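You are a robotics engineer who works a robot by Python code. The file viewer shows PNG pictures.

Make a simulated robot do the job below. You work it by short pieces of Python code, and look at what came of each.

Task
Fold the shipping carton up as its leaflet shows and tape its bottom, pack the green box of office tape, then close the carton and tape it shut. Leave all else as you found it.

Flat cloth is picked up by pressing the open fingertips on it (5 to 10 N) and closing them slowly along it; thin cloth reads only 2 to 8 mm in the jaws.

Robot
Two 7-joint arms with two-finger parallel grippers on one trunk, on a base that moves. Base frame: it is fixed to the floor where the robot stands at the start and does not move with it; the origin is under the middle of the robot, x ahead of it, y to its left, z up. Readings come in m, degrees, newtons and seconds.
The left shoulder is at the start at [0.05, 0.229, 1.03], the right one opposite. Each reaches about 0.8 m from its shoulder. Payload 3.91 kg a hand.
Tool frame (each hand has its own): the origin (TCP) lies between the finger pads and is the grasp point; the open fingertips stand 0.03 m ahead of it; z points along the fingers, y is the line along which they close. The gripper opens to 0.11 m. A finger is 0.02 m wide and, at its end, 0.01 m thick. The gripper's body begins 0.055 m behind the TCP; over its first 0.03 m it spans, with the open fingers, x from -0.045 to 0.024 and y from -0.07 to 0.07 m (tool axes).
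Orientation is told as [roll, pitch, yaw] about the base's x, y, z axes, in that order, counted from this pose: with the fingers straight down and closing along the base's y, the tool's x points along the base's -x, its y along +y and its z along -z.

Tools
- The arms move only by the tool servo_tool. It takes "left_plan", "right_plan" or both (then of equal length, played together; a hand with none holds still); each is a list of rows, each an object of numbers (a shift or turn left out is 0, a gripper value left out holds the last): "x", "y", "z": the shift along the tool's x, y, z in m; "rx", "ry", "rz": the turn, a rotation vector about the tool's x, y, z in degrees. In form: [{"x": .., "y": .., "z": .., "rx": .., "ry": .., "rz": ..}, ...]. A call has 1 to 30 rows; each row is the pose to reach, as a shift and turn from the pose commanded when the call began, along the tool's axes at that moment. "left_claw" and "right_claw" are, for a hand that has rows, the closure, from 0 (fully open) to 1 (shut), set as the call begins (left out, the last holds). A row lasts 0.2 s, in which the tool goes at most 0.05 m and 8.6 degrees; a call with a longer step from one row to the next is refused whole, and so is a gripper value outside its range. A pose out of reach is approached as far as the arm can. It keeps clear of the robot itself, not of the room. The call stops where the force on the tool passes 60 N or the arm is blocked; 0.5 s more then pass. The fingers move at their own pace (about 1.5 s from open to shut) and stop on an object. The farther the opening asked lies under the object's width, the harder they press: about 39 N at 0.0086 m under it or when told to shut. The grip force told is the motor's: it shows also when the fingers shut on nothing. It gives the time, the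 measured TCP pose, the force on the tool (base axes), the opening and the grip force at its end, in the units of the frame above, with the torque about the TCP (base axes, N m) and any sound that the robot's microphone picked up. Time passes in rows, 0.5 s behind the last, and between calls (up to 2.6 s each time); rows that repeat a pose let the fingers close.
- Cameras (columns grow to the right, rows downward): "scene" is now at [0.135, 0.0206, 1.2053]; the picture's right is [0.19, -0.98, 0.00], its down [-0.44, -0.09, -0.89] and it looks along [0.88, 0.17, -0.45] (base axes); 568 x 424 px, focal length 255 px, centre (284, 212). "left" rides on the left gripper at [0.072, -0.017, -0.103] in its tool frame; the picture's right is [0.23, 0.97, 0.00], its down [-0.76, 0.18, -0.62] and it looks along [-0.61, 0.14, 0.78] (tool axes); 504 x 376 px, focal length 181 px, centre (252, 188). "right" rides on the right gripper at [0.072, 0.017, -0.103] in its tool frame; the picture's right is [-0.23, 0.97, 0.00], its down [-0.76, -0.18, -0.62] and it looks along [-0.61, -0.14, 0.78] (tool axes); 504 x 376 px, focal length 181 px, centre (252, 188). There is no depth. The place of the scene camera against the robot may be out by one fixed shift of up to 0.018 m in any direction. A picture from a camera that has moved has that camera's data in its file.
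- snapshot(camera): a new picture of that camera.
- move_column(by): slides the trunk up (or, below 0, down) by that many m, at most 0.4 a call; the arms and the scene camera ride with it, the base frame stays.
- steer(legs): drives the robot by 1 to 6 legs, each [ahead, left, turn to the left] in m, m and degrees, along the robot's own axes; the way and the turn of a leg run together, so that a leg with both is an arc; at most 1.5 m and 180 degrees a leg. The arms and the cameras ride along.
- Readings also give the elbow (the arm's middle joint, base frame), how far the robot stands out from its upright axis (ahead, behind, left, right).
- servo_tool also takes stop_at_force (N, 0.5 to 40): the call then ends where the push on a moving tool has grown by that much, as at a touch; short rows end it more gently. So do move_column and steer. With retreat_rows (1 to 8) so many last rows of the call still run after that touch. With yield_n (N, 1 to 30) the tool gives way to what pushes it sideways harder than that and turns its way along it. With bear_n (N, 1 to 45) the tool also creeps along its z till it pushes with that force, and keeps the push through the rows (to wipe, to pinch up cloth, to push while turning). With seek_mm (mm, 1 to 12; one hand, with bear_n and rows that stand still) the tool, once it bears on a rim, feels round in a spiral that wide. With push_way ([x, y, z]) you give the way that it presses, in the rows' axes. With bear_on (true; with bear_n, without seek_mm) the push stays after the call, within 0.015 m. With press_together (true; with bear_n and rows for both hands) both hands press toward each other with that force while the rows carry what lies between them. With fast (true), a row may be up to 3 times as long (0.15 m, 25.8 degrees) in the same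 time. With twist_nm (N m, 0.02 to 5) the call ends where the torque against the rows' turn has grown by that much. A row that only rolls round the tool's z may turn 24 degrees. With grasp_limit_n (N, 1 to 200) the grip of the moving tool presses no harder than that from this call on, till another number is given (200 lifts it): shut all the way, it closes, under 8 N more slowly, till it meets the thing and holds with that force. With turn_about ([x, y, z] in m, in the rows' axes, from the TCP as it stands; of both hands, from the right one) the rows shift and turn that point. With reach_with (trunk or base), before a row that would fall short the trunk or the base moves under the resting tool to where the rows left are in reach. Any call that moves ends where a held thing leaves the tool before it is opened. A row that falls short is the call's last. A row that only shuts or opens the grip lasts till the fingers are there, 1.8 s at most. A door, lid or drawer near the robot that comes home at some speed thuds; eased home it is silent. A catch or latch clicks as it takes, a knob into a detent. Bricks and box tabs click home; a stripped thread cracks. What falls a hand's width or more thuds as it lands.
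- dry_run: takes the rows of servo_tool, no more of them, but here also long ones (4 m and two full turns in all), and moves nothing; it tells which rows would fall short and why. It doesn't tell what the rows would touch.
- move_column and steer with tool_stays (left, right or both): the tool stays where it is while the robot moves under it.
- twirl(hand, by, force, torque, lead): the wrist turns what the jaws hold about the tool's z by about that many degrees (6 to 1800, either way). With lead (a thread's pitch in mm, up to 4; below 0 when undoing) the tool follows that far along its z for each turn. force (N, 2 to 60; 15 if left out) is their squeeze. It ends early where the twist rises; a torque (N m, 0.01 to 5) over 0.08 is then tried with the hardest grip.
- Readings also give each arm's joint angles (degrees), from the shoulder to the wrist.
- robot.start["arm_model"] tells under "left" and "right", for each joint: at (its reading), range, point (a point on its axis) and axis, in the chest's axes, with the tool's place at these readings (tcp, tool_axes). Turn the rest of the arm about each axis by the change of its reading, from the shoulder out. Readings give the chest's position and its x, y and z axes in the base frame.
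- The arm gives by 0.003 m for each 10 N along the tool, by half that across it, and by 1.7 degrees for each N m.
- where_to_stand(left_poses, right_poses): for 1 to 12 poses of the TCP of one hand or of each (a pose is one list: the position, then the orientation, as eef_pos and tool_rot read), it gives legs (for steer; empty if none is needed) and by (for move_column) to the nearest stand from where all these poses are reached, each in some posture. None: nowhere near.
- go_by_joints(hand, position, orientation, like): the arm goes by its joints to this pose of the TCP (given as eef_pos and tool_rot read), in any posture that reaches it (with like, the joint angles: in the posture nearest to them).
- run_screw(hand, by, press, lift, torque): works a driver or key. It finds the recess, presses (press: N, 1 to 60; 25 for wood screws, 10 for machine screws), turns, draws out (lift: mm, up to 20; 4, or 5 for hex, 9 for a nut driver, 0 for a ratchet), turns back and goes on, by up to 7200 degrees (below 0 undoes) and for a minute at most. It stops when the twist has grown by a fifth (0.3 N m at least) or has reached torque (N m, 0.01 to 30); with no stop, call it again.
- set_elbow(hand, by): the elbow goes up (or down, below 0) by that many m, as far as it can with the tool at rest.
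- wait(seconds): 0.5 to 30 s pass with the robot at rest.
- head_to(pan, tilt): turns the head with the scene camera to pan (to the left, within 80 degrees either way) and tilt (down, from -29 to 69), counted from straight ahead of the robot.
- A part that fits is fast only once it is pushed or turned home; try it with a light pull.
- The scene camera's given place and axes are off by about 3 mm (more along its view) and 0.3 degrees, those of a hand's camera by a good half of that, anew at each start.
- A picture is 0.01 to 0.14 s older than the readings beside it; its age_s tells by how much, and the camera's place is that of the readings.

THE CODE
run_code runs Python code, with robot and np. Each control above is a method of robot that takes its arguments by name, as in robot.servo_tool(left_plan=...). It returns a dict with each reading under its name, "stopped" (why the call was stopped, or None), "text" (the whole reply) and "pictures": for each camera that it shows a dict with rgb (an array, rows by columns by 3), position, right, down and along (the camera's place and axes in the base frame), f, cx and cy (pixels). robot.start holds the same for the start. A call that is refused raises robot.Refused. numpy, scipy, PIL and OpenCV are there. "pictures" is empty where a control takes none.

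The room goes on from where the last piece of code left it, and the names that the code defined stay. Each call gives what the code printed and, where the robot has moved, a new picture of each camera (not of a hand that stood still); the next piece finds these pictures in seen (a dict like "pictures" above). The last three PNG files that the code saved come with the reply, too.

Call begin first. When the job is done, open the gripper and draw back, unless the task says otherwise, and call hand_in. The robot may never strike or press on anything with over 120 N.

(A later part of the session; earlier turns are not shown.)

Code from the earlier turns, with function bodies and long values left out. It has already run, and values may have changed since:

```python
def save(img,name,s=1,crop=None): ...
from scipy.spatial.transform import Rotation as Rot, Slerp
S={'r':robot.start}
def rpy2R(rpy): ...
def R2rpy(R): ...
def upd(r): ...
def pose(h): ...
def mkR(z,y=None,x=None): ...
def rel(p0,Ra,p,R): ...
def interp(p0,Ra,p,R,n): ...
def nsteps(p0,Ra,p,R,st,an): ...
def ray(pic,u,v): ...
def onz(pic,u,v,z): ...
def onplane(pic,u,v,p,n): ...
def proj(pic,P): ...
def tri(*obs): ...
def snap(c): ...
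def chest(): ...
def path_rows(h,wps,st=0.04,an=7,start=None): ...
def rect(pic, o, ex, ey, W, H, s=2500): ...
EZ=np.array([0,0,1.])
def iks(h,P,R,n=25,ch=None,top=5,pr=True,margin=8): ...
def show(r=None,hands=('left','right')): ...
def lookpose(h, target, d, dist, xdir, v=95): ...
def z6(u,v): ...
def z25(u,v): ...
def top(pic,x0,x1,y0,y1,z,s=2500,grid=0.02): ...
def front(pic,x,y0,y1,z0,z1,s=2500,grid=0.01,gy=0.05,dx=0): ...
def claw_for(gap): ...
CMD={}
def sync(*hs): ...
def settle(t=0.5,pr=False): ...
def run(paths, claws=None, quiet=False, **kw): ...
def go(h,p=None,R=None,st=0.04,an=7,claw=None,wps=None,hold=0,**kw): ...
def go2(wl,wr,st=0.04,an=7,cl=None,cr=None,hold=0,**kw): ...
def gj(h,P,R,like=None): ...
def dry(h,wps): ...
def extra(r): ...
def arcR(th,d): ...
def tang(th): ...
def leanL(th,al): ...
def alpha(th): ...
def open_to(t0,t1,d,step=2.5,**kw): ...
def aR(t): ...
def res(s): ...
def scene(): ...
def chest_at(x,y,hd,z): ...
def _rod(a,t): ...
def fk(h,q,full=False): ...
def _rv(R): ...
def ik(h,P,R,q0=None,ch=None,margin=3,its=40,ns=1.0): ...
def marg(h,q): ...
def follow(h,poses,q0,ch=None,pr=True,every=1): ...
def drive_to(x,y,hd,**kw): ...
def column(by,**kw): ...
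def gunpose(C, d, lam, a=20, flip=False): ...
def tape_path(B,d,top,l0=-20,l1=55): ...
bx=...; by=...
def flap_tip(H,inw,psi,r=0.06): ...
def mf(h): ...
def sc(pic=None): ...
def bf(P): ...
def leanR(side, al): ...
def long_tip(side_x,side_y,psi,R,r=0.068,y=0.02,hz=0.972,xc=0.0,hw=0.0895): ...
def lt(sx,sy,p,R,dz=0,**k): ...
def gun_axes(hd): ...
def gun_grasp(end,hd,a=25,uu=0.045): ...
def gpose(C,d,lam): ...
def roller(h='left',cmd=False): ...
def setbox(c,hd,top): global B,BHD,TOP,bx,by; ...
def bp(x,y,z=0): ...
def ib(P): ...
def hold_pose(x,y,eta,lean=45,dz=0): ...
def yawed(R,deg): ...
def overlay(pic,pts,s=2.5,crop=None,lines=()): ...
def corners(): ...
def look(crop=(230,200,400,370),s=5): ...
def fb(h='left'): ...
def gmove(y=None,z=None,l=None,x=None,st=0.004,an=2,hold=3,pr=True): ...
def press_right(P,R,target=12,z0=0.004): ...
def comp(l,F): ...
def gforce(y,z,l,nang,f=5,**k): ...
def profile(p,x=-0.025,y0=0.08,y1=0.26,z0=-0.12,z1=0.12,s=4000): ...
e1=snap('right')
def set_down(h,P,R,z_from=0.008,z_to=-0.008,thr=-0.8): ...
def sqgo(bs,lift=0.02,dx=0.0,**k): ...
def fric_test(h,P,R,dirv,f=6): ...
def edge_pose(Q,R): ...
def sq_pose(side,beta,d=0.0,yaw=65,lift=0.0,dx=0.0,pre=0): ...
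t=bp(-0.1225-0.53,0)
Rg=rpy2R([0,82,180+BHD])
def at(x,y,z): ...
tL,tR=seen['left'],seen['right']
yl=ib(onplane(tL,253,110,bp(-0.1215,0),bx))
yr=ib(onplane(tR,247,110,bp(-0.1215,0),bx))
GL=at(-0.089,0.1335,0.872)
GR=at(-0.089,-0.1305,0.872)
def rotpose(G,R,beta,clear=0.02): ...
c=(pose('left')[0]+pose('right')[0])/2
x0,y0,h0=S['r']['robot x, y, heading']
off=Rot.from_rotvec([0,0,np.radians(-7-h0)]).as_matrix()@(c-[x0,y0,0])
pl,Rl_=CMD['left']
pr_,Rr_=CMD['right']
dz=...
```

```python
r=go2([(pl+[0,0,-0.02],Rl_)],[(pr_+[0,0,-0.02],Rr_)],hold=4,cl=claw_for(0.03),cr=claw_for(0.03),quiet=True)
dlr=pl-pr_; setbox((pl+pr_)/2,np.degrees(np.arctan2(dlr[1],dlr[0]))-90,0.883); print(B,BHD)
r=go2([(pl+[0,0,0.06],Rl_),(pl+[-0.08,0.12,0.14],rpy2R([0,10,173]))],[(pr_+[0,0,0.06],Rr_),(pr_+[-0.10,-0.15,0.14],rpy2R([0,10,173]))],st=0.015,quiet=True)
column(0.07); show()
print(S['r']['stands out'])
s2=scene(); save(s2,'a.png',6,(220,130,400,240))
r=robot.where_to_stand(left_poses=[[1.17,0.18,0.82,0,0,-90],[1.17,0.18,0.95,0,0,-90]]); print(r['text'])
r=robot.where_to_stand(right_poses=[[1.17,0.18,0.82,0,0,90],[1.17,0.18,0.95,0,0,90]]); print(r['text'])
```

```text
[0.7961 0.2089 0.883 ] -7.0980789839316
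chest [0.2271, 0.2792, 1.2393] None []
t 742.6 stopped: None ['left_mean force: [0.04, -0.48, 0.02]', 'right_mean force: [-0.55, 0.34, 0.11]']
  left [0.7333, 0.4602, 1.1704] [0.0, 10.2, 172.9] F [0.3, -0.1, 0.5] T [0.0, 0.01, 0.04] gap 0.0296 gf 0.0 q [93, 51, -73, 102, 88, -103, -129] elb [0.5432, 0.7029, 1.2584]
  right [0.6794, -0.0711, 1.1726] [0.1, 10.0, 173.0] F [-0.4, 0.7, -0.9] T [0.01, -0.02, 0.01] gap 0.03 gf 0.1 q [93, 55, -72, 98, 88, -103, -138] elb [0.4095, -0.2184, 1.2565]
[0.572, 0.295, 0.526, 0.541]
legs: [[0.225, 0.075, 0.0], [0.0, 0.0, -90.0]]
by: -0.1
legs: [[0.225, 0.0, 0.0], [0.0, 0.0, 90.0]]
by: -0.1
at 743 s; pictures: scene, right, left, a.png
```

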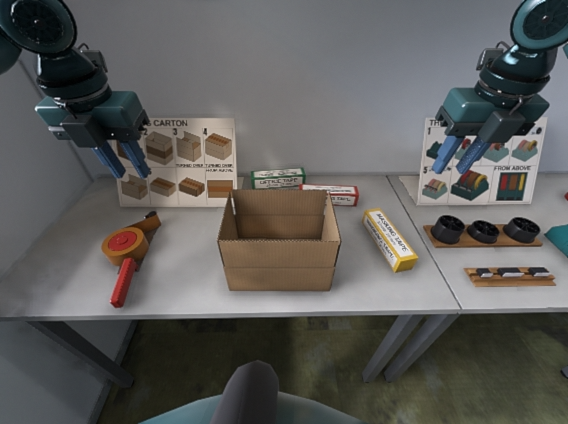

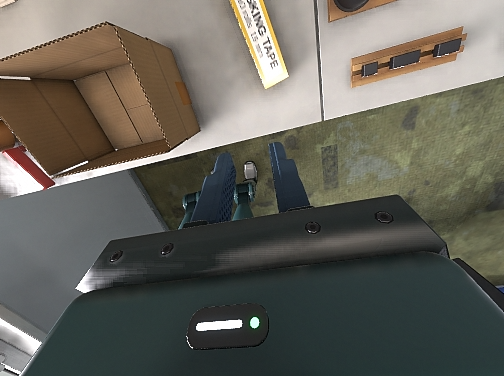

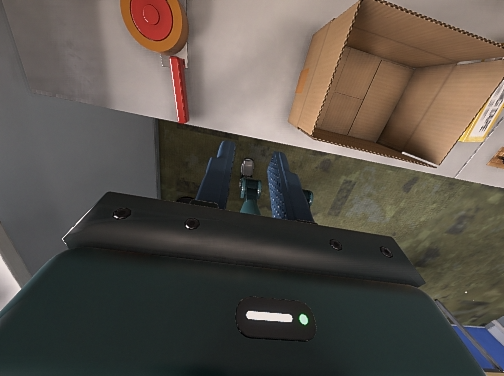

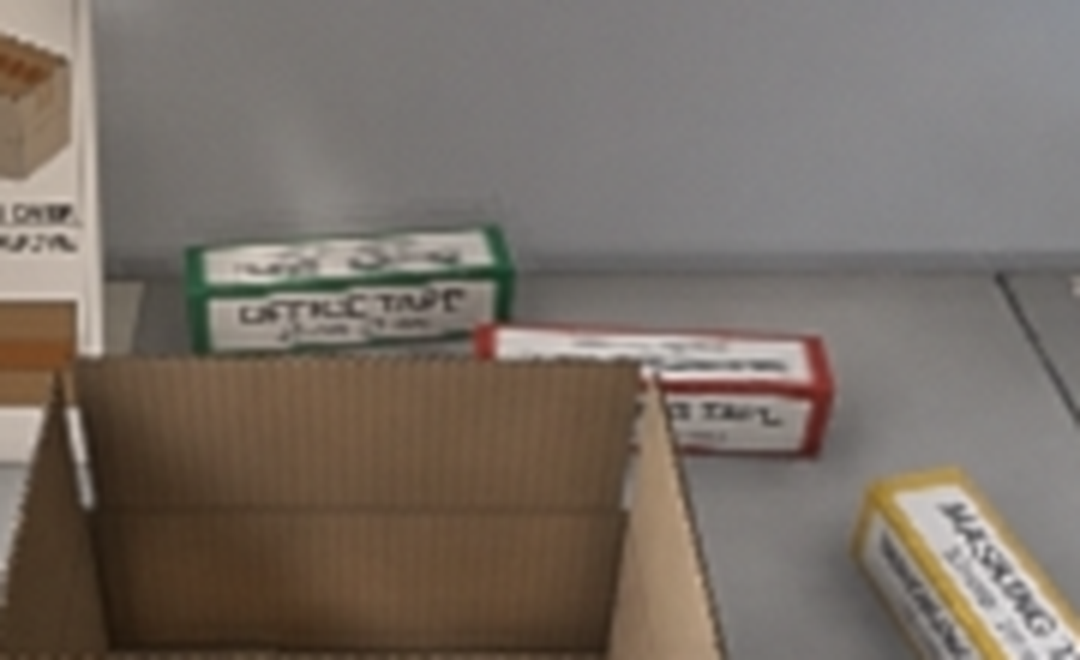

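```python
def z6(u,v): return (220+u/6,130+v/6)
print('green top FL',tri((s2,*z6(188,285)),(e1,100+925/4,0.0)) )
for n,uv in dict(fl_b=(194,355),fr_b=(515,322)).items(): print(n,onz(s2,*z6(*uv),0.78))
for n,uv in dict(fl=(188,286),fr=(513,265),bl=(186,247),br=(498,225)).items(): print(n,onz(s2,*z6(*uv),0.835))
for uv in ((130,278),(700,275),(1000,273)): print('table back',onz(s2,*z6(*uv),0.78))
P,R=lookpose('right',[0.25,0.26,0.78],[-0.25,0.5,-0.25],0.60,EZ,v=80); print(P,R2rpy(R))
q,e,a_=ik('right',P,R,[20,60,-30,80,140,-80,-90]); print(q,e,a_)
```

```text
green top FL (array([1.1582, 0.2737, 0.8333]), [array([-0.1,  1.5]), array([ 1.5, -2.8])])
fl_b [1.1652 0.2736 0.78  ]
fr_b [1.1751 0.0575 0.78  ]
fl [1.1642 0.2729 0.835 ]
fr [1.1618 0.0646 0.835 ]
bl [1.2094 0.2728 0.835 ]
br [1.21   0.0656 0.835 ]
table back [1.2606 0.315  0.78  ]
table back [ 1.2141 -0.0819  0.78  ]
table back [ 1.19   -0.2918  0.78  ]
[ 0.447  -0.1655  0.9267] [  1.6237  73.653  -63.4349]
[  30.8376   70.0251  -60.1134   65.8268  136.902  -112.       44.3689] 1.237537672871711e-15 5.328528394529318e-13
at 743 s; pictures: none, as the robot has not moved
```

```python
P=np.array([0.47,-0.2,1.0])
R=lookpose('right',[0.25,0.26,0.78],[-0.25,0.5,-0.3],0.60,EZ,v=80)[1]
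q,e,a_=ik('right',P,R,[30,70,-60,66,137,-100,44]); print(q,e,a_)
gj('right',P,R,q)
h1=snap('right')
pts=[np.array([0.227,0.279,0.78])+rr*np.array([np.cos(t),np.sin(t),0]) for rr in(0.2,) for t in np.radians(np.arange(0,360,15))]
save(overlay(h1,pts,3,(80,0,504,220)),'a.png')
```

```text
[  82.4823   75.0019 -116.1501   66.2755  149.62   -112.       41.1039] 1.8850973154347225e-13 7.462947402078963e-11
t 746.8 stopped: None []
  right [0.4702, -0.2001, 0.9994] [1.3, 69.8, -63.7] F [0.0, -0.1, -0.9] T [0.01, 0.01, 0.01] gap 0.03 gf 0.1 q [76, 75, -108, 66, 148, -113, 42] elb [0.3052, -0.259, 1.2078]
at 747 s; pictures: scene, right, a.png
```

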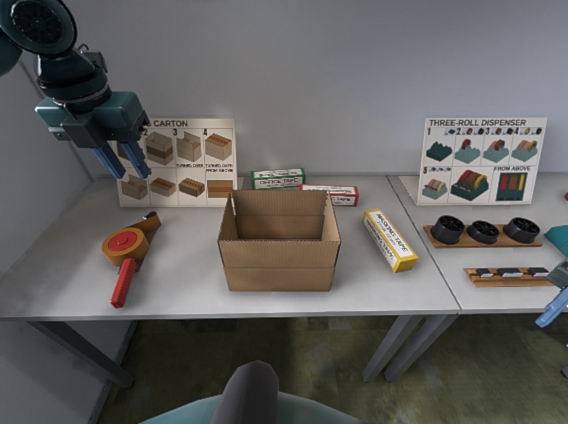

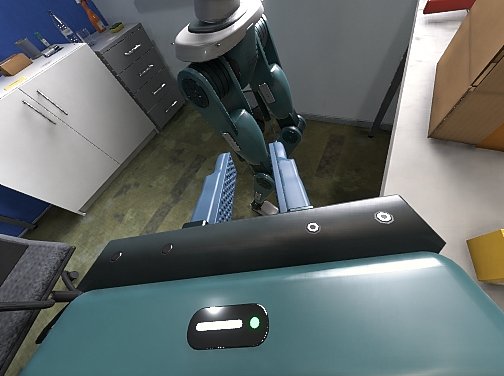

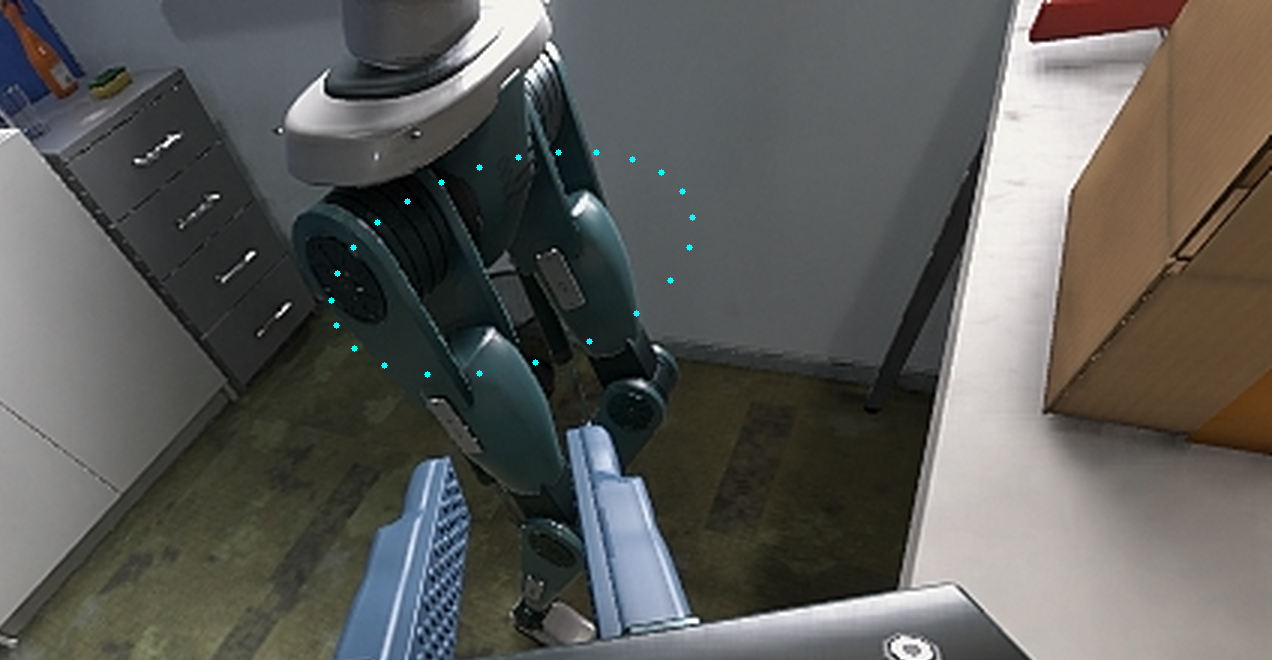

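```python
R2_=lookpose('right',[0.3,0.28,1.05],[-0.22,0.5,0.0],0.60,EZ,v=90)[1]
r=go('right',np.array([0.50,-0.17,1.0]),R2_,hold=2)
h2=snap('right'); c0,Rc=chest()
pts=[c0+Rc@np.array([x,0,z]) for x in(0,0.1,0.15,0.2) for z in (0,-0.1,-0.2,-0.3,-0.4)]
save(overlay(h2,pts,3,(80,0,504,240)),'a.png')
```

```text
t 747.8 stopped: None ['right hand out of reach, approached as far as the arm can: row 2 (row 2: joint 5, 6 at its end (1 is at the shoulder); short by 0.004 m and 3.0 degrees)']
  right [0.4782, -0.1886, 1.0009] [2.8, 78.1, -63.5] F [0.5, -0.7, -0.3] T [-0.02, 0.03, 0.01] gap 0.03 gf 0.0 q [85, 68, -130, 60, 162, -115, 36] elb [0.3422, -0.2508, 1.221]
at 748 s; pictures: scene, right, a.png
```

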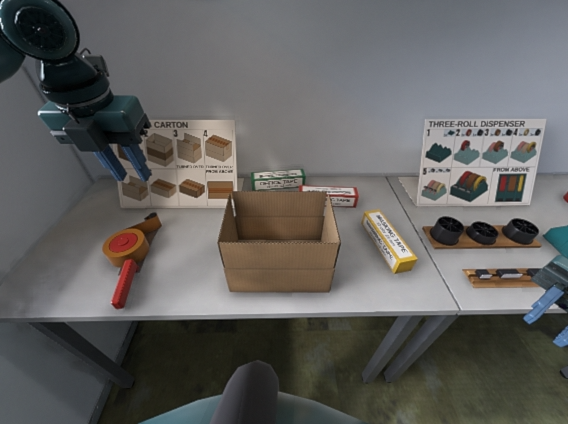

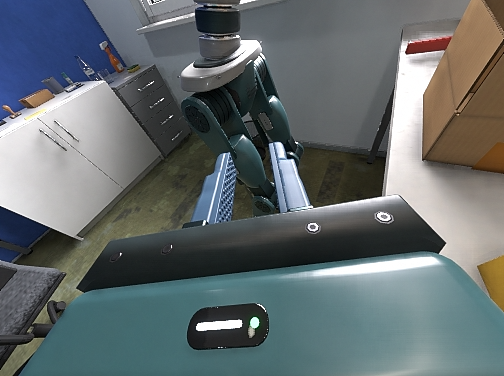

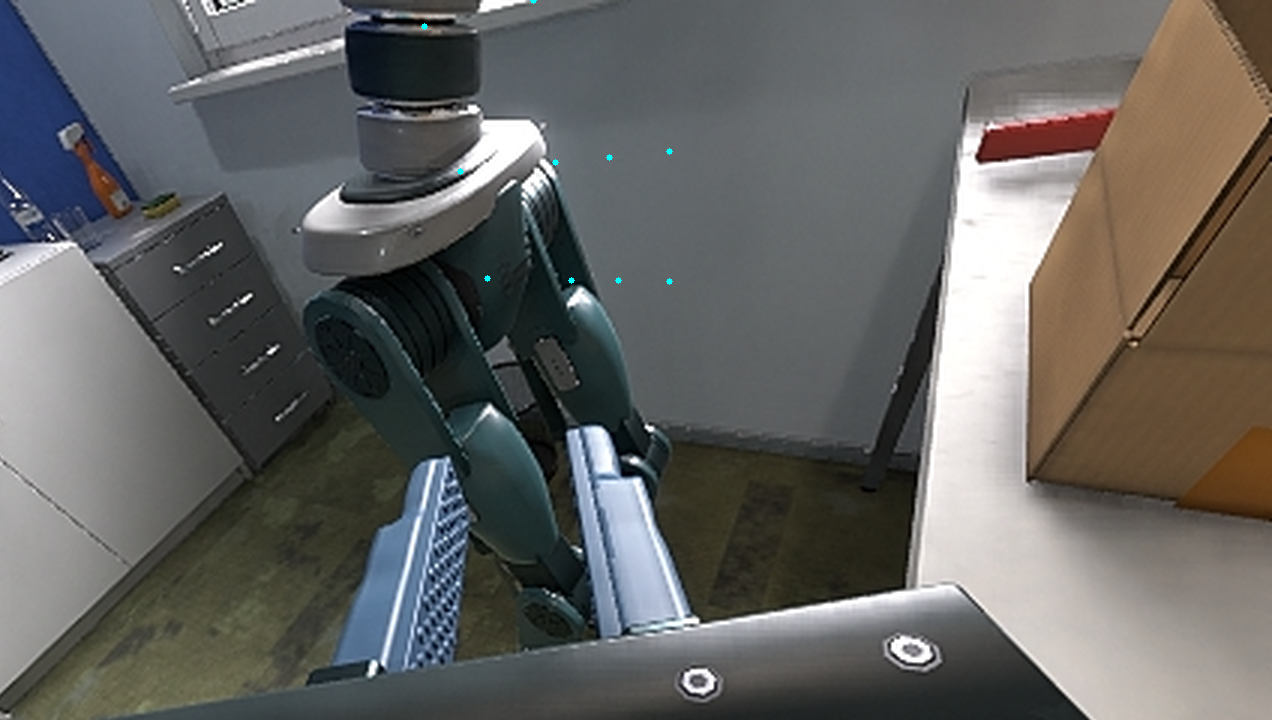

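```python
Rr0=mkR(np.sin(.44)*np.array([1,0,0])-np.cos(.44)*EZ,x=[0,-1,0])
P=np.array([0.62,-0.12,1.12]); q,e,a_=ik('right',P,rpy2R([0,0,63]),[80,50,-65,100,95,-95,-30]); print(q,e)
gj('right',P,rpy2R([0,0,63]),q)
r=go('left',np.array([0.60,0.50,1.17]),quiet=True)
column(-0.02)
drive_to(0.38,0.22,10)
drive_to(0.465,0.20,20)
r=upd(robot.head_to(pan=-22,tilt=40)); show()
```

```text
[  87.9344   66.1292  -75.589   102.6496   91.9374 -102.3973  -33.5509] 1.8410966031475738e-16
t 750.7 stopped: None []
  right [0.619, -0.1204, 1.1191] [0.1, 0.1, 63.0] F [-0.1, 0.4, -0.3] T [0.0, -0.01, -0.04] gap 0.03 gf 0.0 q [91, 66, -78, 102, 94, -103, -34] elb [0.361, -0.2474, 1.2435]
chest [0.2265, 0.2797, 1.2163] None []
base [0.3775, 0.2243, 10.1] [0.376, 0.2241, 1.2167] None []
base [0.4168, 0.2096, 15.4] [0.4194, 0.2101, 1.2161] stopped in leg 1: the robot was blocked (the scanner: something stands in the base's way); the commanded pose is now the measured one ['stops so far: 1']
t 761.1 stopped: None ['stops so far: 1']
  left [0.6782, 0.5575, 1.1509] [-0.1, 10.1, -164.7] F [0.2, 0.0, -0.2] T [0.02, 0.0, 0.0] gap 0.0296 gf 0.0 q [95, 70, -67, 131, 100, -105, -117] elb [0.4522, 0.7533, 1.2333]
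  right [0.9337, -0.0087, 1.0993] [0.3, 0.0, 85.4] F [-0.5, -0.4, -0.2] T [-0.02, -0.01, -0.01] gap 0.03 gf 0.0 q [91, 66, -78, 102, 93, -103, -34] elb [0.7403, -0.2252, 1.2218]
at 761 s; pictures: scene, right, left
```

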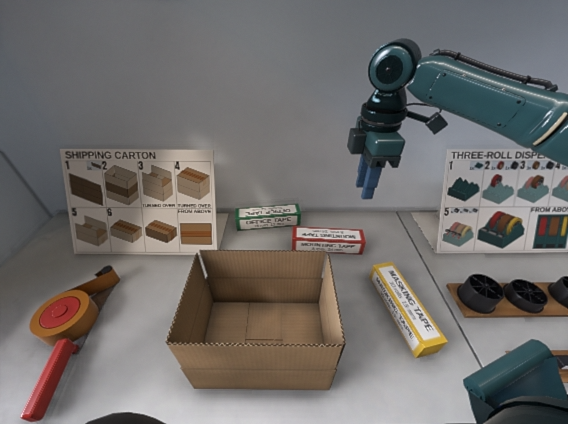

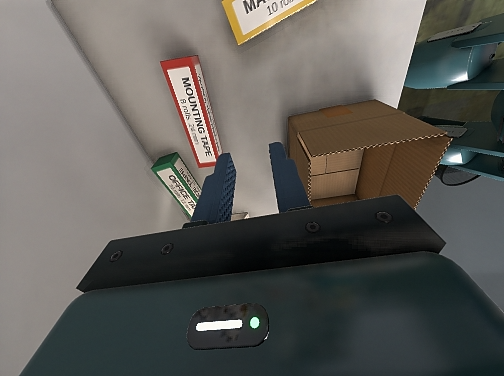

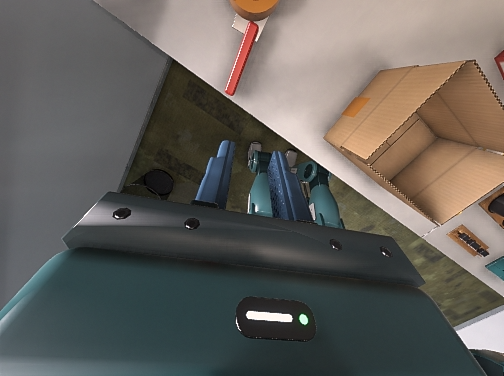

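```python
drive_to(0.35,0.16,20)
drive_to(0.35,0.12,68,tool_stays='right')
r=upd(robot.head_to(pan=-62,tilt=35)); show()
GB=np.array([1.185,0.168,0.8075])
def green_grasp(lean=20,hd=0,z=0.818):
    a=np.radians(hd); f=np.array([np.cos(a),np.sin(a),0]); s=np.cross(EZ,f); l=np.radians(lean)
    return np.array([GB[0],GB[1],z]),mkR(np.sin(l)*f-np.cos(l)*EZ,x=-s)
P,R=green_grasp(20)
follow('right',[(P+[-0.08,0,0.2],R),(P-0.08*R[:,2],R),(P,R)],S['r']['right_joint angles'])
```

```text
base [0.3552, 0.159, 19.9] [0.3529, 0.1614, 1.217] None ['stops so far: 1']
base [0.3475, 0.1199, 67.4] [0.3478, 0.1214, 1.214] None ['stops so far: 1']
t 772.2 stopped: None ['stops so far: 1']
  left [0.231, 0.5393, 1.1509] [0.0, 10.2, -112.2] F [0.4, 0.4, -0.7] T [0.0, -0.01, 0.02] gap 0.0296 gf 0.0 q [96, 70, -68, 131, 101, -104, -118] elb [-0.0641, 0.4774, 1.2347]
  right [0.8844, -0.0166, 1.0986] [0.4, 0.2, 89.9] F [-0.2, 0.9, -0.3] T [0.01, -0.01, 0.03] gap 0.03 gf 0.1 q [94, 143, -75, 122, 97, -107, -43] elb [0.6737, -0.2139, 1.2034]
   [ 69 100 -76  87  77 -72 -31] m42 e0 a0 elb [ 0.85 -0.06  1.23] wr [1.04 0.17 1.2 ]
   [ 57  86 -84  63  84 -52 -38] m60 e0 a0 elb [ 0.88 -0.    1.19] wr [1.09 0.17 1.07]
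   [ 47  71 -79  38  93 -45 -53] m36 e0 a0 elb [0.88 0.06 1.14] wr [1.12 0.17 1.  ]
at 772 s; pictures: scene, right, left
```

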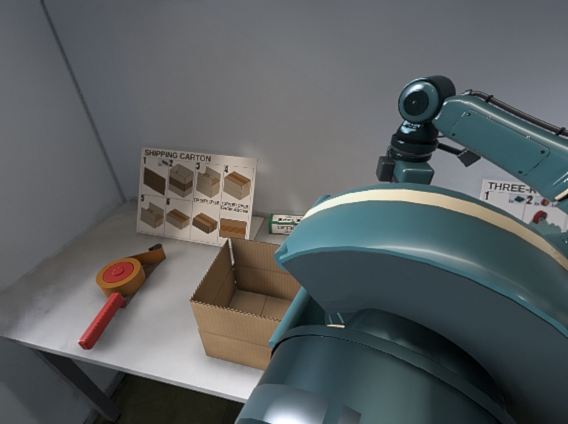

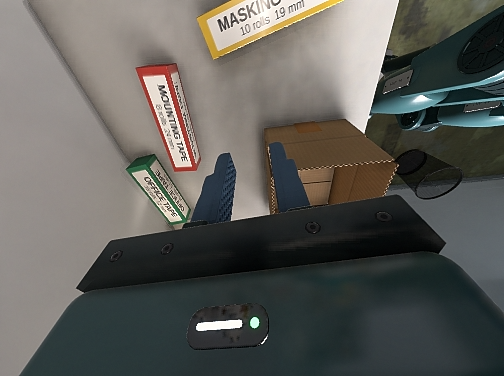

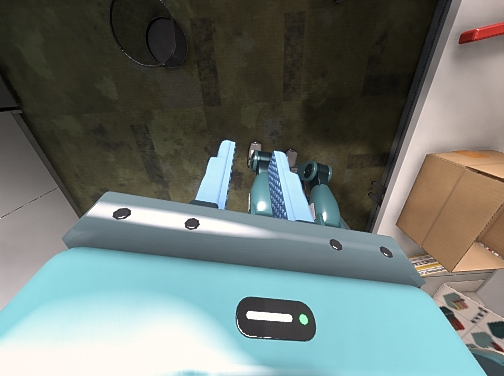

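```python
gA=seen['right']
r=go('right',wps=[(P+[-0.12,-0.05,0.2],R),(P-0.13*R[:,2],R)],claw=claw_for(0.08),st=0.025,hold=2)
gB=snap('right'); save(top(gB,1.08,1.30,0.02,0.32,0.835,3500),'a.png'); save(top(gB,1.08,1.30,0.02,0.32,0.78,3500),'b.png')
```

```text
t 776.8 stopped: None ['left_mean force: [0.08, -0.27, 0.01]', 'right_mean force: [0.01, 0.26, -0.08]', 'stops so far: 1']
  right [1.1404, 0.1696, 0.9422] [-19.9, -0.2, 89.9] F [0.1, 0.4, -0.3] T [-0.03, 0.03, -0.03] gap 0.0801 gf 0.1 q [80, 93, -98, 74, 79, -60, -35] elb [0.8655, -0.031, 1.2061]
   off cmd right [-0.1  1.6  2. ]
at 777 s; pictures: scene, right, a.png, b.png
```

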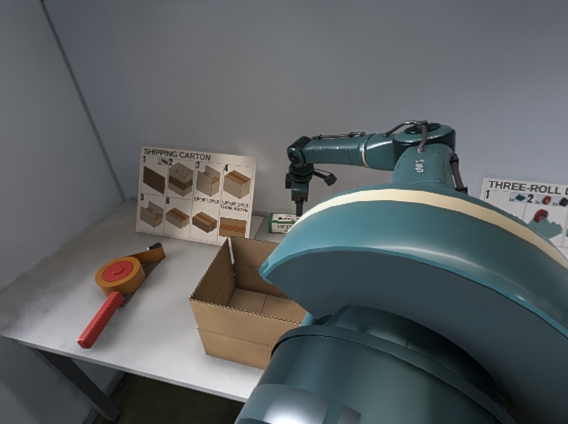

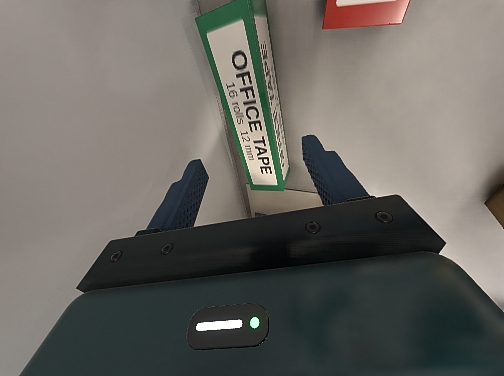

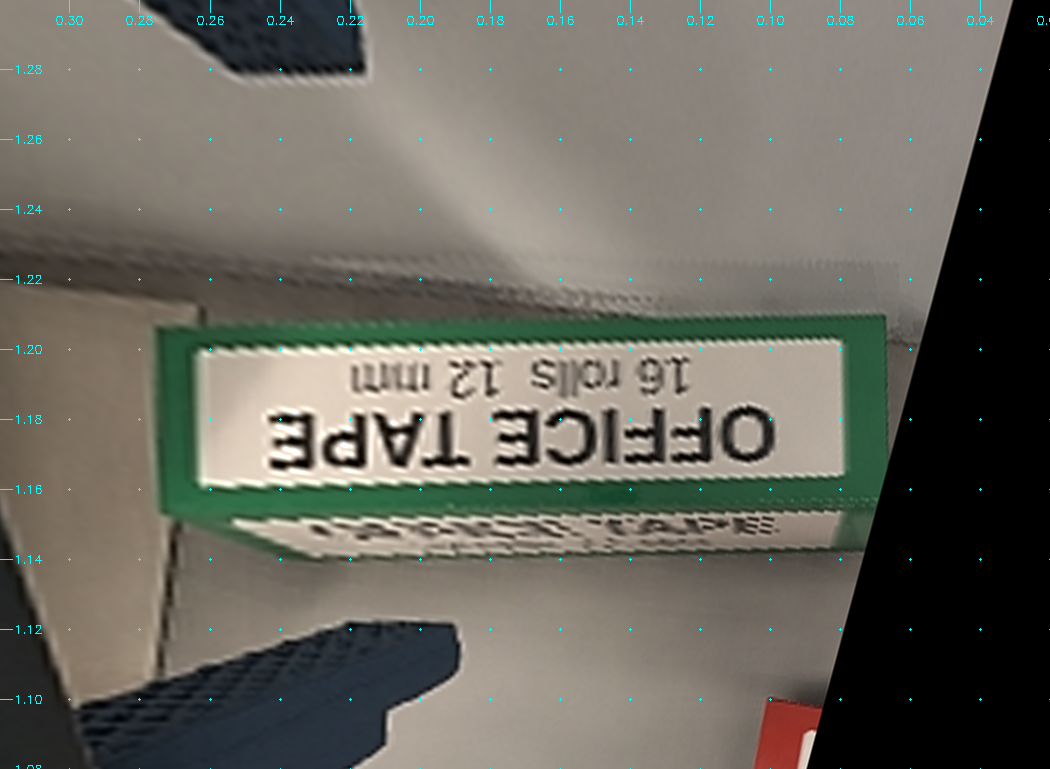

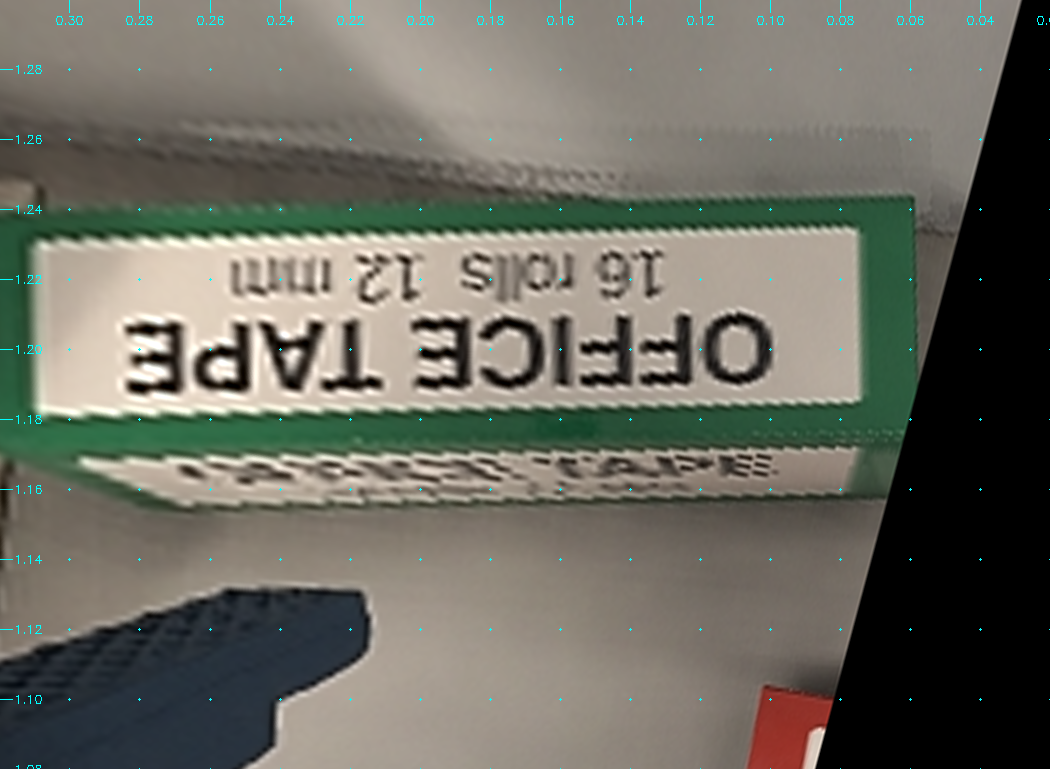

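```python
GB=np.array([1.177,0.171,0.8075]); P,R=green_grasp(15,1,0.826)
r=go('right',P-0.07*R[:,2],R,claw=claw_for(0.074),st=0.015,hold=2,quiet=True)
r=go('right',P,R,st=0.004,stop_at_force=5,hold=1)
if not r['stopped']:
    r=go('right',claw=1,hold=8,grasp_limit_n=20)
    save(snap('right'),'a.png',2)
    r=go('right',P+[-0.01,0,0.05],R,st=0.006,hold=3)
```

```text
t 782.1 stopped: None ['stops so far: 1']
  right [1.1766, 0.1714, 0.8255] [-15.2, 0.0, 90.9] F [-0.9, 0.3, -1.0] T [-0.01, -0.02, 0.02] gap 0.074 gf 0.1 q [61, 72, -100, 38, 108, -47, -58] elb [0.8839, 0.0632, 1.1489]
t 784.7 stopped: None ['left_mean force: [0.13, -0.17, 0.03]', 'right_mean force: [0.71, -0.07, 1.98]', 'stops so far: 1']
  right [1.1774, 0.1714, 0.8276] [-14.6, 0.0, 91.0] F [1.1, -0.3, 2.7] T [-0.05, 0.07, 0.04] gap 0.0625 gf 17.7 q [61, 71, -100, 37, 108, -48, -59] elb [0.881, 0.065, 1.1495]
   off cmd right [0.4 0.4 1.6]
t 787.2 stopped: None ['left_mean force: [0.32, 0.2, 0.14]', 'right_mean force: [-0.28, 0.15, -2.1]', 'stops so far: 1']
  right [1.1666, 0.1715, 0.8761] [-14.6, 0.1, 91.1] F [-0.1, -0.6, -2.1] T [0.03, 0.03, -0.01] gap 0.054 gf 19.7 q [69, 80, -99, 52, 96, -53, -50] elb [0.8816, 0.026, 1.1821]
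at 787 s; pictures: scene, right, a.png
```

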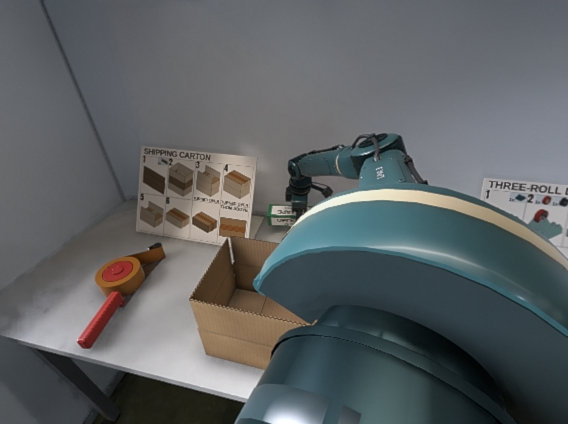

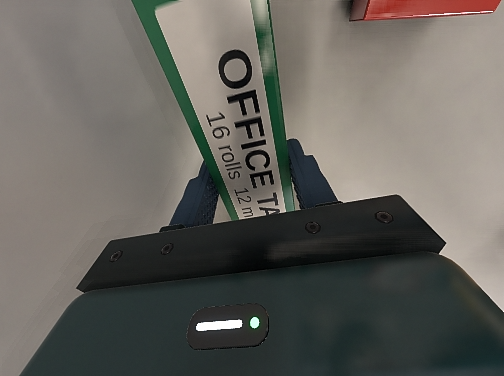

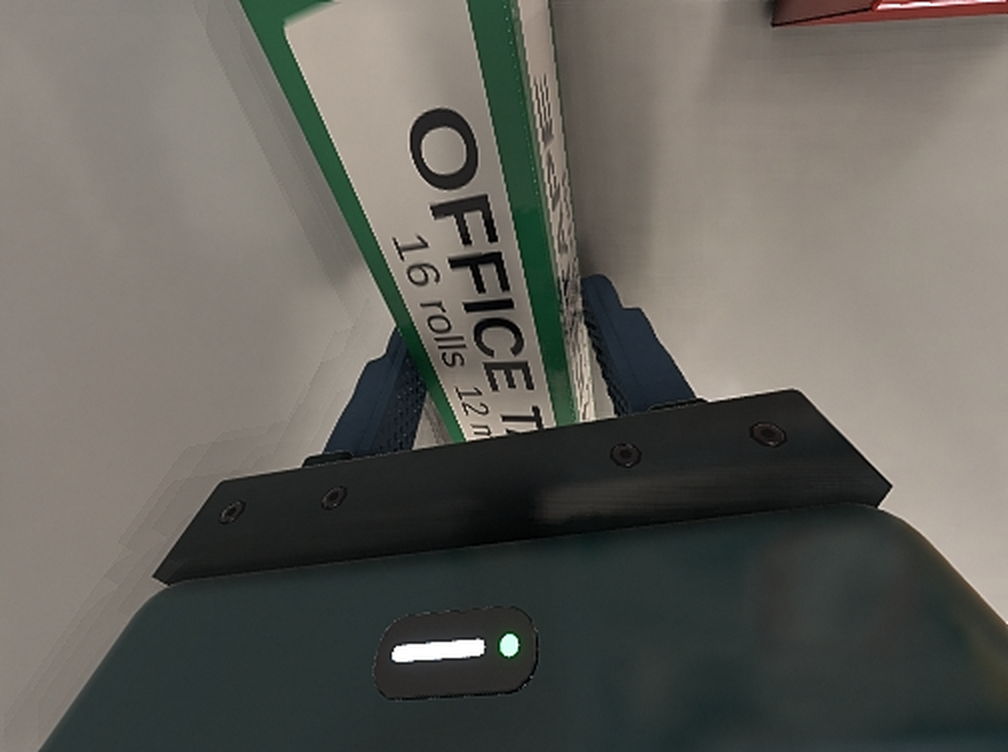

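```python
Rv_=mkR(-EZ,x=[0,-1,0])
r=go('right',wps=[(P+[-0.05,0,0.16],R),(np.array([1.0,0.08,1.09]),Rv_),(np.array([0.86,0.0,1.10]),Rv_)],st=0.02,an=4,quiet=True)
drive_to(0.30,0.15,20,tool_stays='right')
t=bp(-0.47,0.04); drive_to(t[0],t[1],BHD,tool_stays='right')
r=upd(robot.head_to(pan=0,tilt=45)); show()
save(overlay(scene(),[bp(x,y,0.09) for x in(-0.089,0.089) for y in(-0.128,0.128)],3,(130,130,450,400)),'a.png')
```

```text
base [0.2971, 0.1514, 21.2] [0.2993, 0.1521, 1.2097] None ['stops so far: 1']
base [0.3415, 0.3024, -7.8] [0.3394, 0.3029, 1.2101] None ['stops so far: 1']
t 807.2 stopped: None ['stops so far: 1']
  left [0.7118, 0.5235, 1.1492] [-0.1, 10.2, 172.7] F [-0.2, -0.5, 0.8] T [-0.05, 0.02, -0.01] gap 0.0296 gf 0.1 q [99, 70, -70, 131, 102, -104, -118] elb [0.5759, 0.7908, 1.2371]
  right [0.8631, 0.001, 1.1016] [0.2, -0.1, 89.9] F [0.3, 0.4, -3.1] T [0.03, 0.02, 0.0] gap 0.054 gf 19.9 q [88, 34, -70, 73, 82, -107, -61] elb [0.604, -0.1222, 1.2075]
at 807 s; pictures: scene, right, left, a.png
```

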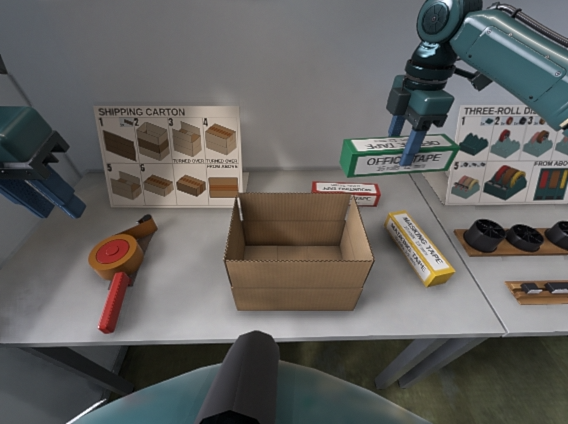

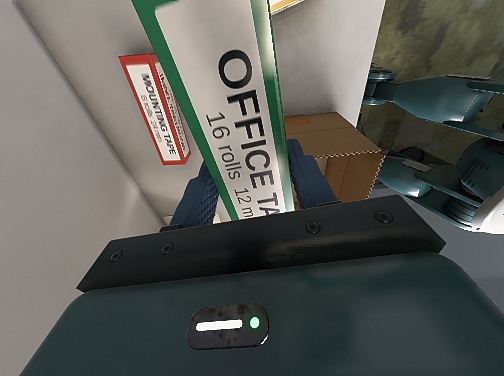

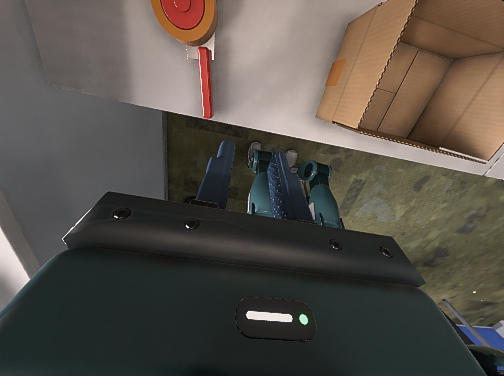

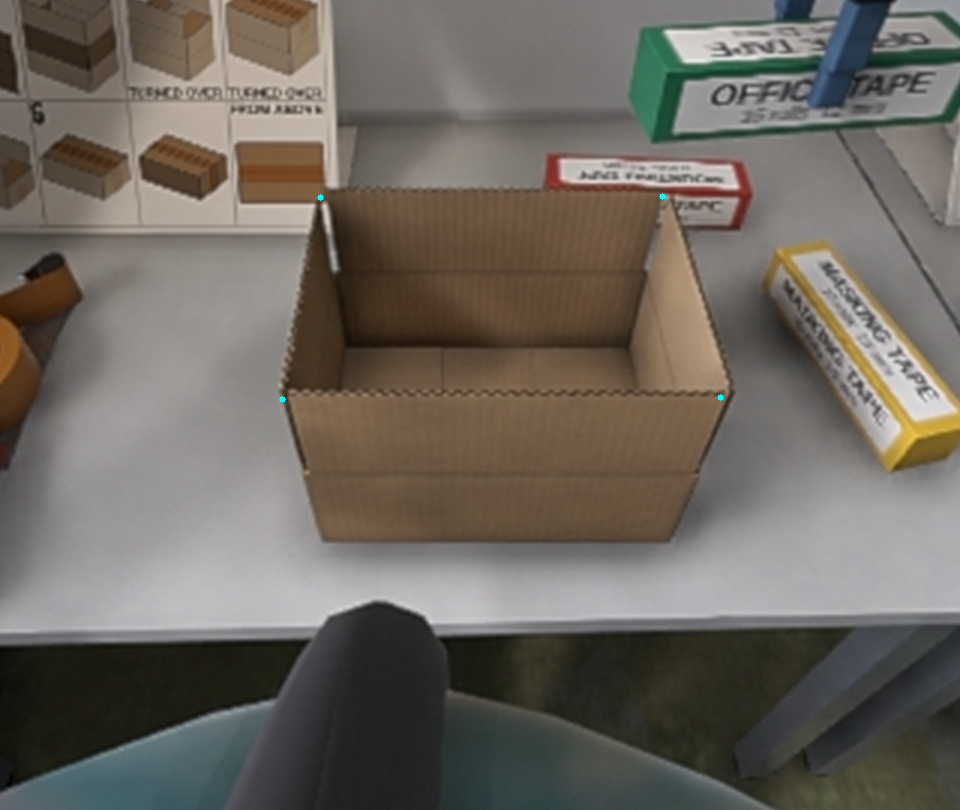

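```python
import inspect
show()
p=scene()
L=[(a,b) for a,b in zip([bp(-0.091,-0.132),bp(0.091,-0.132),bp(0.091,0.132),bp(-0.091,0.132)],[bp(0.091,-0.132),bp(0.091,0.132),bp(-0.091,0.132),bp(-0.091,-0.132)])]
save(overlay(p,corners(),s=2,lines=L),'a.png')
save(snap('right'),'b.png',2)
```

```text
t 807.2 stopped: None ['stops so far: 1']
  left [0.7118, 0.5235, 1.1492] [-0.1, 10.2, 172.7] F [-0.2, -0.5, 0.8] T [-0.05, 0.02, -0.01] gap 0.0296 gf 0.1 q [99, 70, -70, 131, 102, -104, -118] elb [0.5759, 0.7908, 1.2371]
  right [0.8631, 0.001, 1.1016] [0.2, -0.1, 89.9] F [0.3, 0.4, -3.1] T [0.03, 0.02, 0.0] gap 0.054 gf 19.9 q [88, 34, -70, 73, 82, -107, -61] elb [0.604, -0.1222, 1.2075]
at 807 s; pictures: a.png, b.png
```

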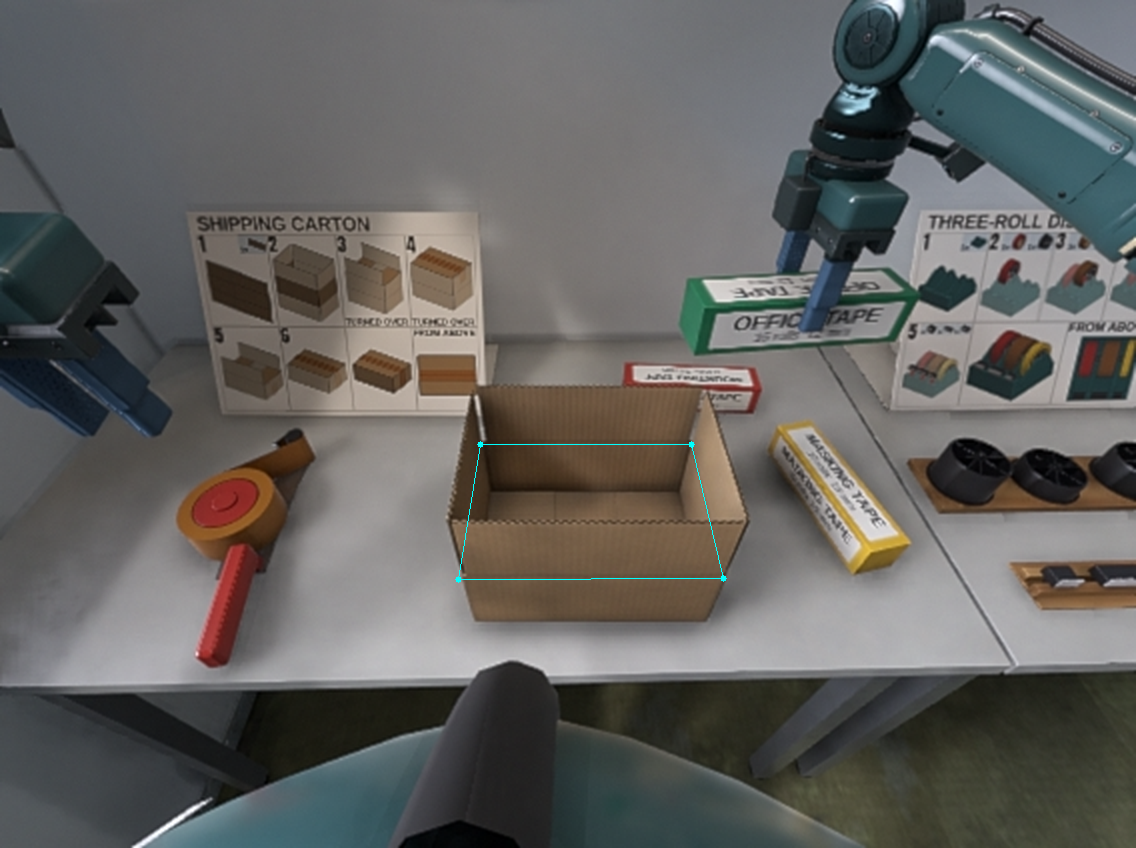

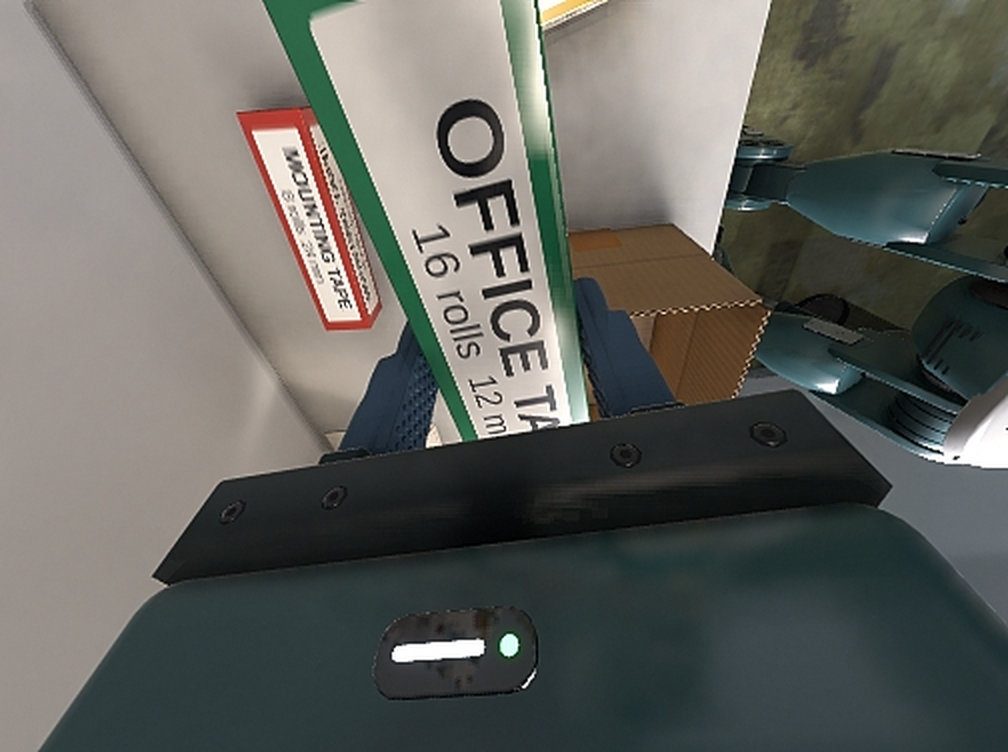

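```python
Rin=rpy2R([0,0,90+BHD])
Pc=at(0,-0.001,1.06)
o=follow('right',[(at(0,0,1.10),Rin),(Pc,Rin),(at(0,0,0.95),Rin),(at(0,0,0.833),Rin),(at(0,0,0.82),Rin)],S['r']['right_joint angles'])
dry('right',[(at(0,0,1.10),Rin),(Pc,Rin),(at(0,0,0.95),Rin),(at(0,0,0.833),Rin)])
go('right',wps=[(at(0,-0.001,1.10),Rin),(Pc,Rin)],st=0.02,hold=3)
p=scene()
c=[at(x,y,0.972) for x,y in[(-0.089,-0.13),(0.089,-0.13),(0.089,0.13),(-0.089,0.13)]]
save(overlay(p,c,s=3,lines=[(c[i],c[(i+1)%4]) for i in range(4)],crop=(190,90,420,330)),'a.png')
```

```text
[ 97  18 -85  88  97 -97 -20] m17 e0 a0 elb [ 0.64 -0.05  1.25] wr [0.8  0.21 1.29]
   [ 94  19 -88  90  94 -93 -19] m21 e0 a0 elb [ 0.64 -0.05  1.23] wr [0.8  0.21 1.25]
   [ 83  19 -93  89  83 -84 -20] m30 e0 a0 elb [ 0.64 -0.05  1.17] wr [0.8  0.21 1.14]
   [ 70  16 -96  79  72 -76 -23] m38 e0 a0 elb [ 0.63 -0.03  1.1 ] wr [0.8  0.21 1.02]
   [ 67  15 -93  78  69 -76 -25] m38 e0 a0 elb [ 0.63 -0.03  1.09] wr [0.8  0.21 1.01]
every row is in reach
t 810.6 stopped: None ['left_mean force: [-0.2, -0.21, -0.31]', 'right_mean force: [0.14, 0.0, -2.93]', 'stops so far: 1']
  right [0.7962, 0.209, 1.0616] [-0.2, -0.1, 83.3] F [-0.9, 0.6, -3.4] T [0.02, 0.02, 0.01] gap 0.054 gf 19.8 q [91, 19, -84, 90, 91, -96, -19] elb [0.6439, -0.047, 1.2185]
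   off cmd right [0.2 1.1 1.6]
at 811 s; pictures: scene, right, a.png
```

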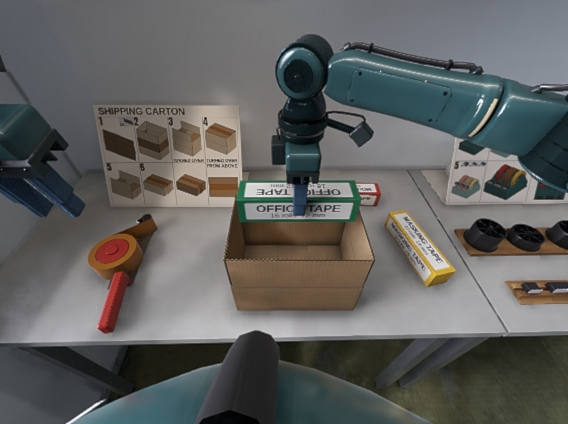

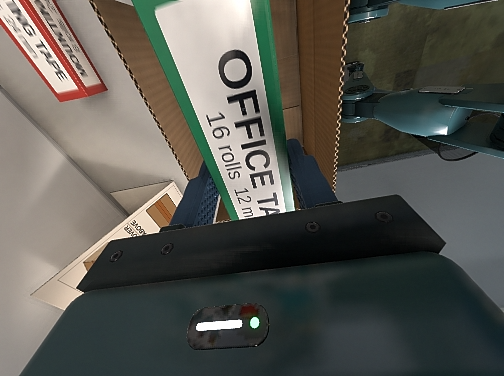

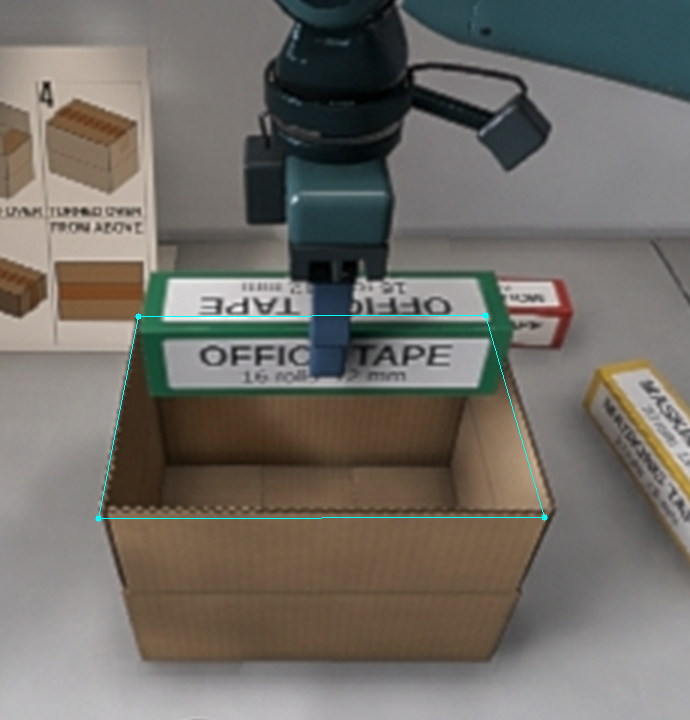

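```python
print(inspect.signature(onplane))
Pt,Rt_=pose('right')
def uv(x,y): return (190+x/3,90+y/3)
for name,px,off in [('cam corner',(551,125),0.017),('cam corner far',(551,125),-0.0),('box L bottom',(150,394),0.027),('box R bottom',(504,394),0.027),('box L top',(141,328),0.027),('box R top',(511,328),0.027)]:
    try:
        P=onplane(p,*uv(*px),Pt-off*bx,bx)
    except Exception as e:
        P=onplane(p,uv(*px),Pt-off*bx,bx)
    print(name,np.round(ib(P),4),P[2])
```

```text
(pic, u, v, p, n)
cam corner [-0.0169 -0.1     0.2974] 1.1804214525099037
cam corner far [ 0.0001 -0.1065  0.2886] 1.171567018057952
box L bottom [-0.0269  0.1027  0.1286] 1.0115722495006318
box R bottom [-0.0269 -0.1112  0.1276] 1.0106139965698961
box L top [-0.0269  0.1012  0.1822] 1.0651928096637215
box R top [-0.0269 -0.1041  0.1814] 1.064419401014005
at 811 s; pictures: none, as the robot has not moved
```

```python
go('right',at(0.001,0.001,0.95),Rin,st=0.015,hold=3)
save(scene(),'a.png',2,crop=(170,60,440,330))
F=mf('right')
if abs(F[2]+2.9)<1.5 and np.hypot(F[0],F[1])<1.5:
    go('right',at(0.001,0.001,0.89),Rin,st=0.008,hold=3)
    F=mf('right')
    if abs(F[2]+2.9)<1.5 and np.hypot(F[0],F[1])<1.5:
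        go('right',at(0.001,0.001,0.847),Rin,st=0.006,hold=4)
```

```text
t 812.9 stopped: None ['left_mean force: [-0.26, -0.21, 0.22]', 'right_mean force: [0.19, -0.27, -3.02]', 'stops so far: 1']
  right [0.7968, 0.2121, 0.9512] [0.0, 0.0, 82.9] F [0.6, 0.2, -2.6] T [-0.02, -0.01, -0.02] gap 0.054 gf 18.9 q [81, 18, -90, 89, 81, -87, -20] elb [0.6426, -0.0463, 1.1604]
   off cmd right [-0.4  2.3  1.2]
t 815.2 stopped: None ['left_mean force: [-0.18, -0.26, -0.4]', 'right_mean force: [0.33, 0.1, -2.87]', 'stops so far: 1']
  right [0.7979, 0.2096, 0.8913] [0.0, 0.0, 82.9] F [0.8, -0.2, -2.5] T [0.04, 0.01, -0.02] gap 0.054 gf 19.1 q [75, 17, -93, 85, 76, -81, -21] elb [0.6395, -0.0417, 1.1301]
t 817.7 stopped: None ['left_mean force: [-0.1, 0.1, -0.07]', 'right_mean force: [-0.13, 0.16, -2.79]', 'stops so far: 1']
  right [0.7973, 0.212, 0.8474] [0.0, 0.0, 82.9] F [-0.1, -0.4, -3.4] T [-0.01, -0.03, 0.02] gap 0.054 gf 19.0 q [71, 16, -95, 80, 73, -77, -23] elb [0.6365, -0.0325, 1.108]
   off cmd right [0.1 2.2 0.4]
at 818 s; pictures: scene, right, a.png
```

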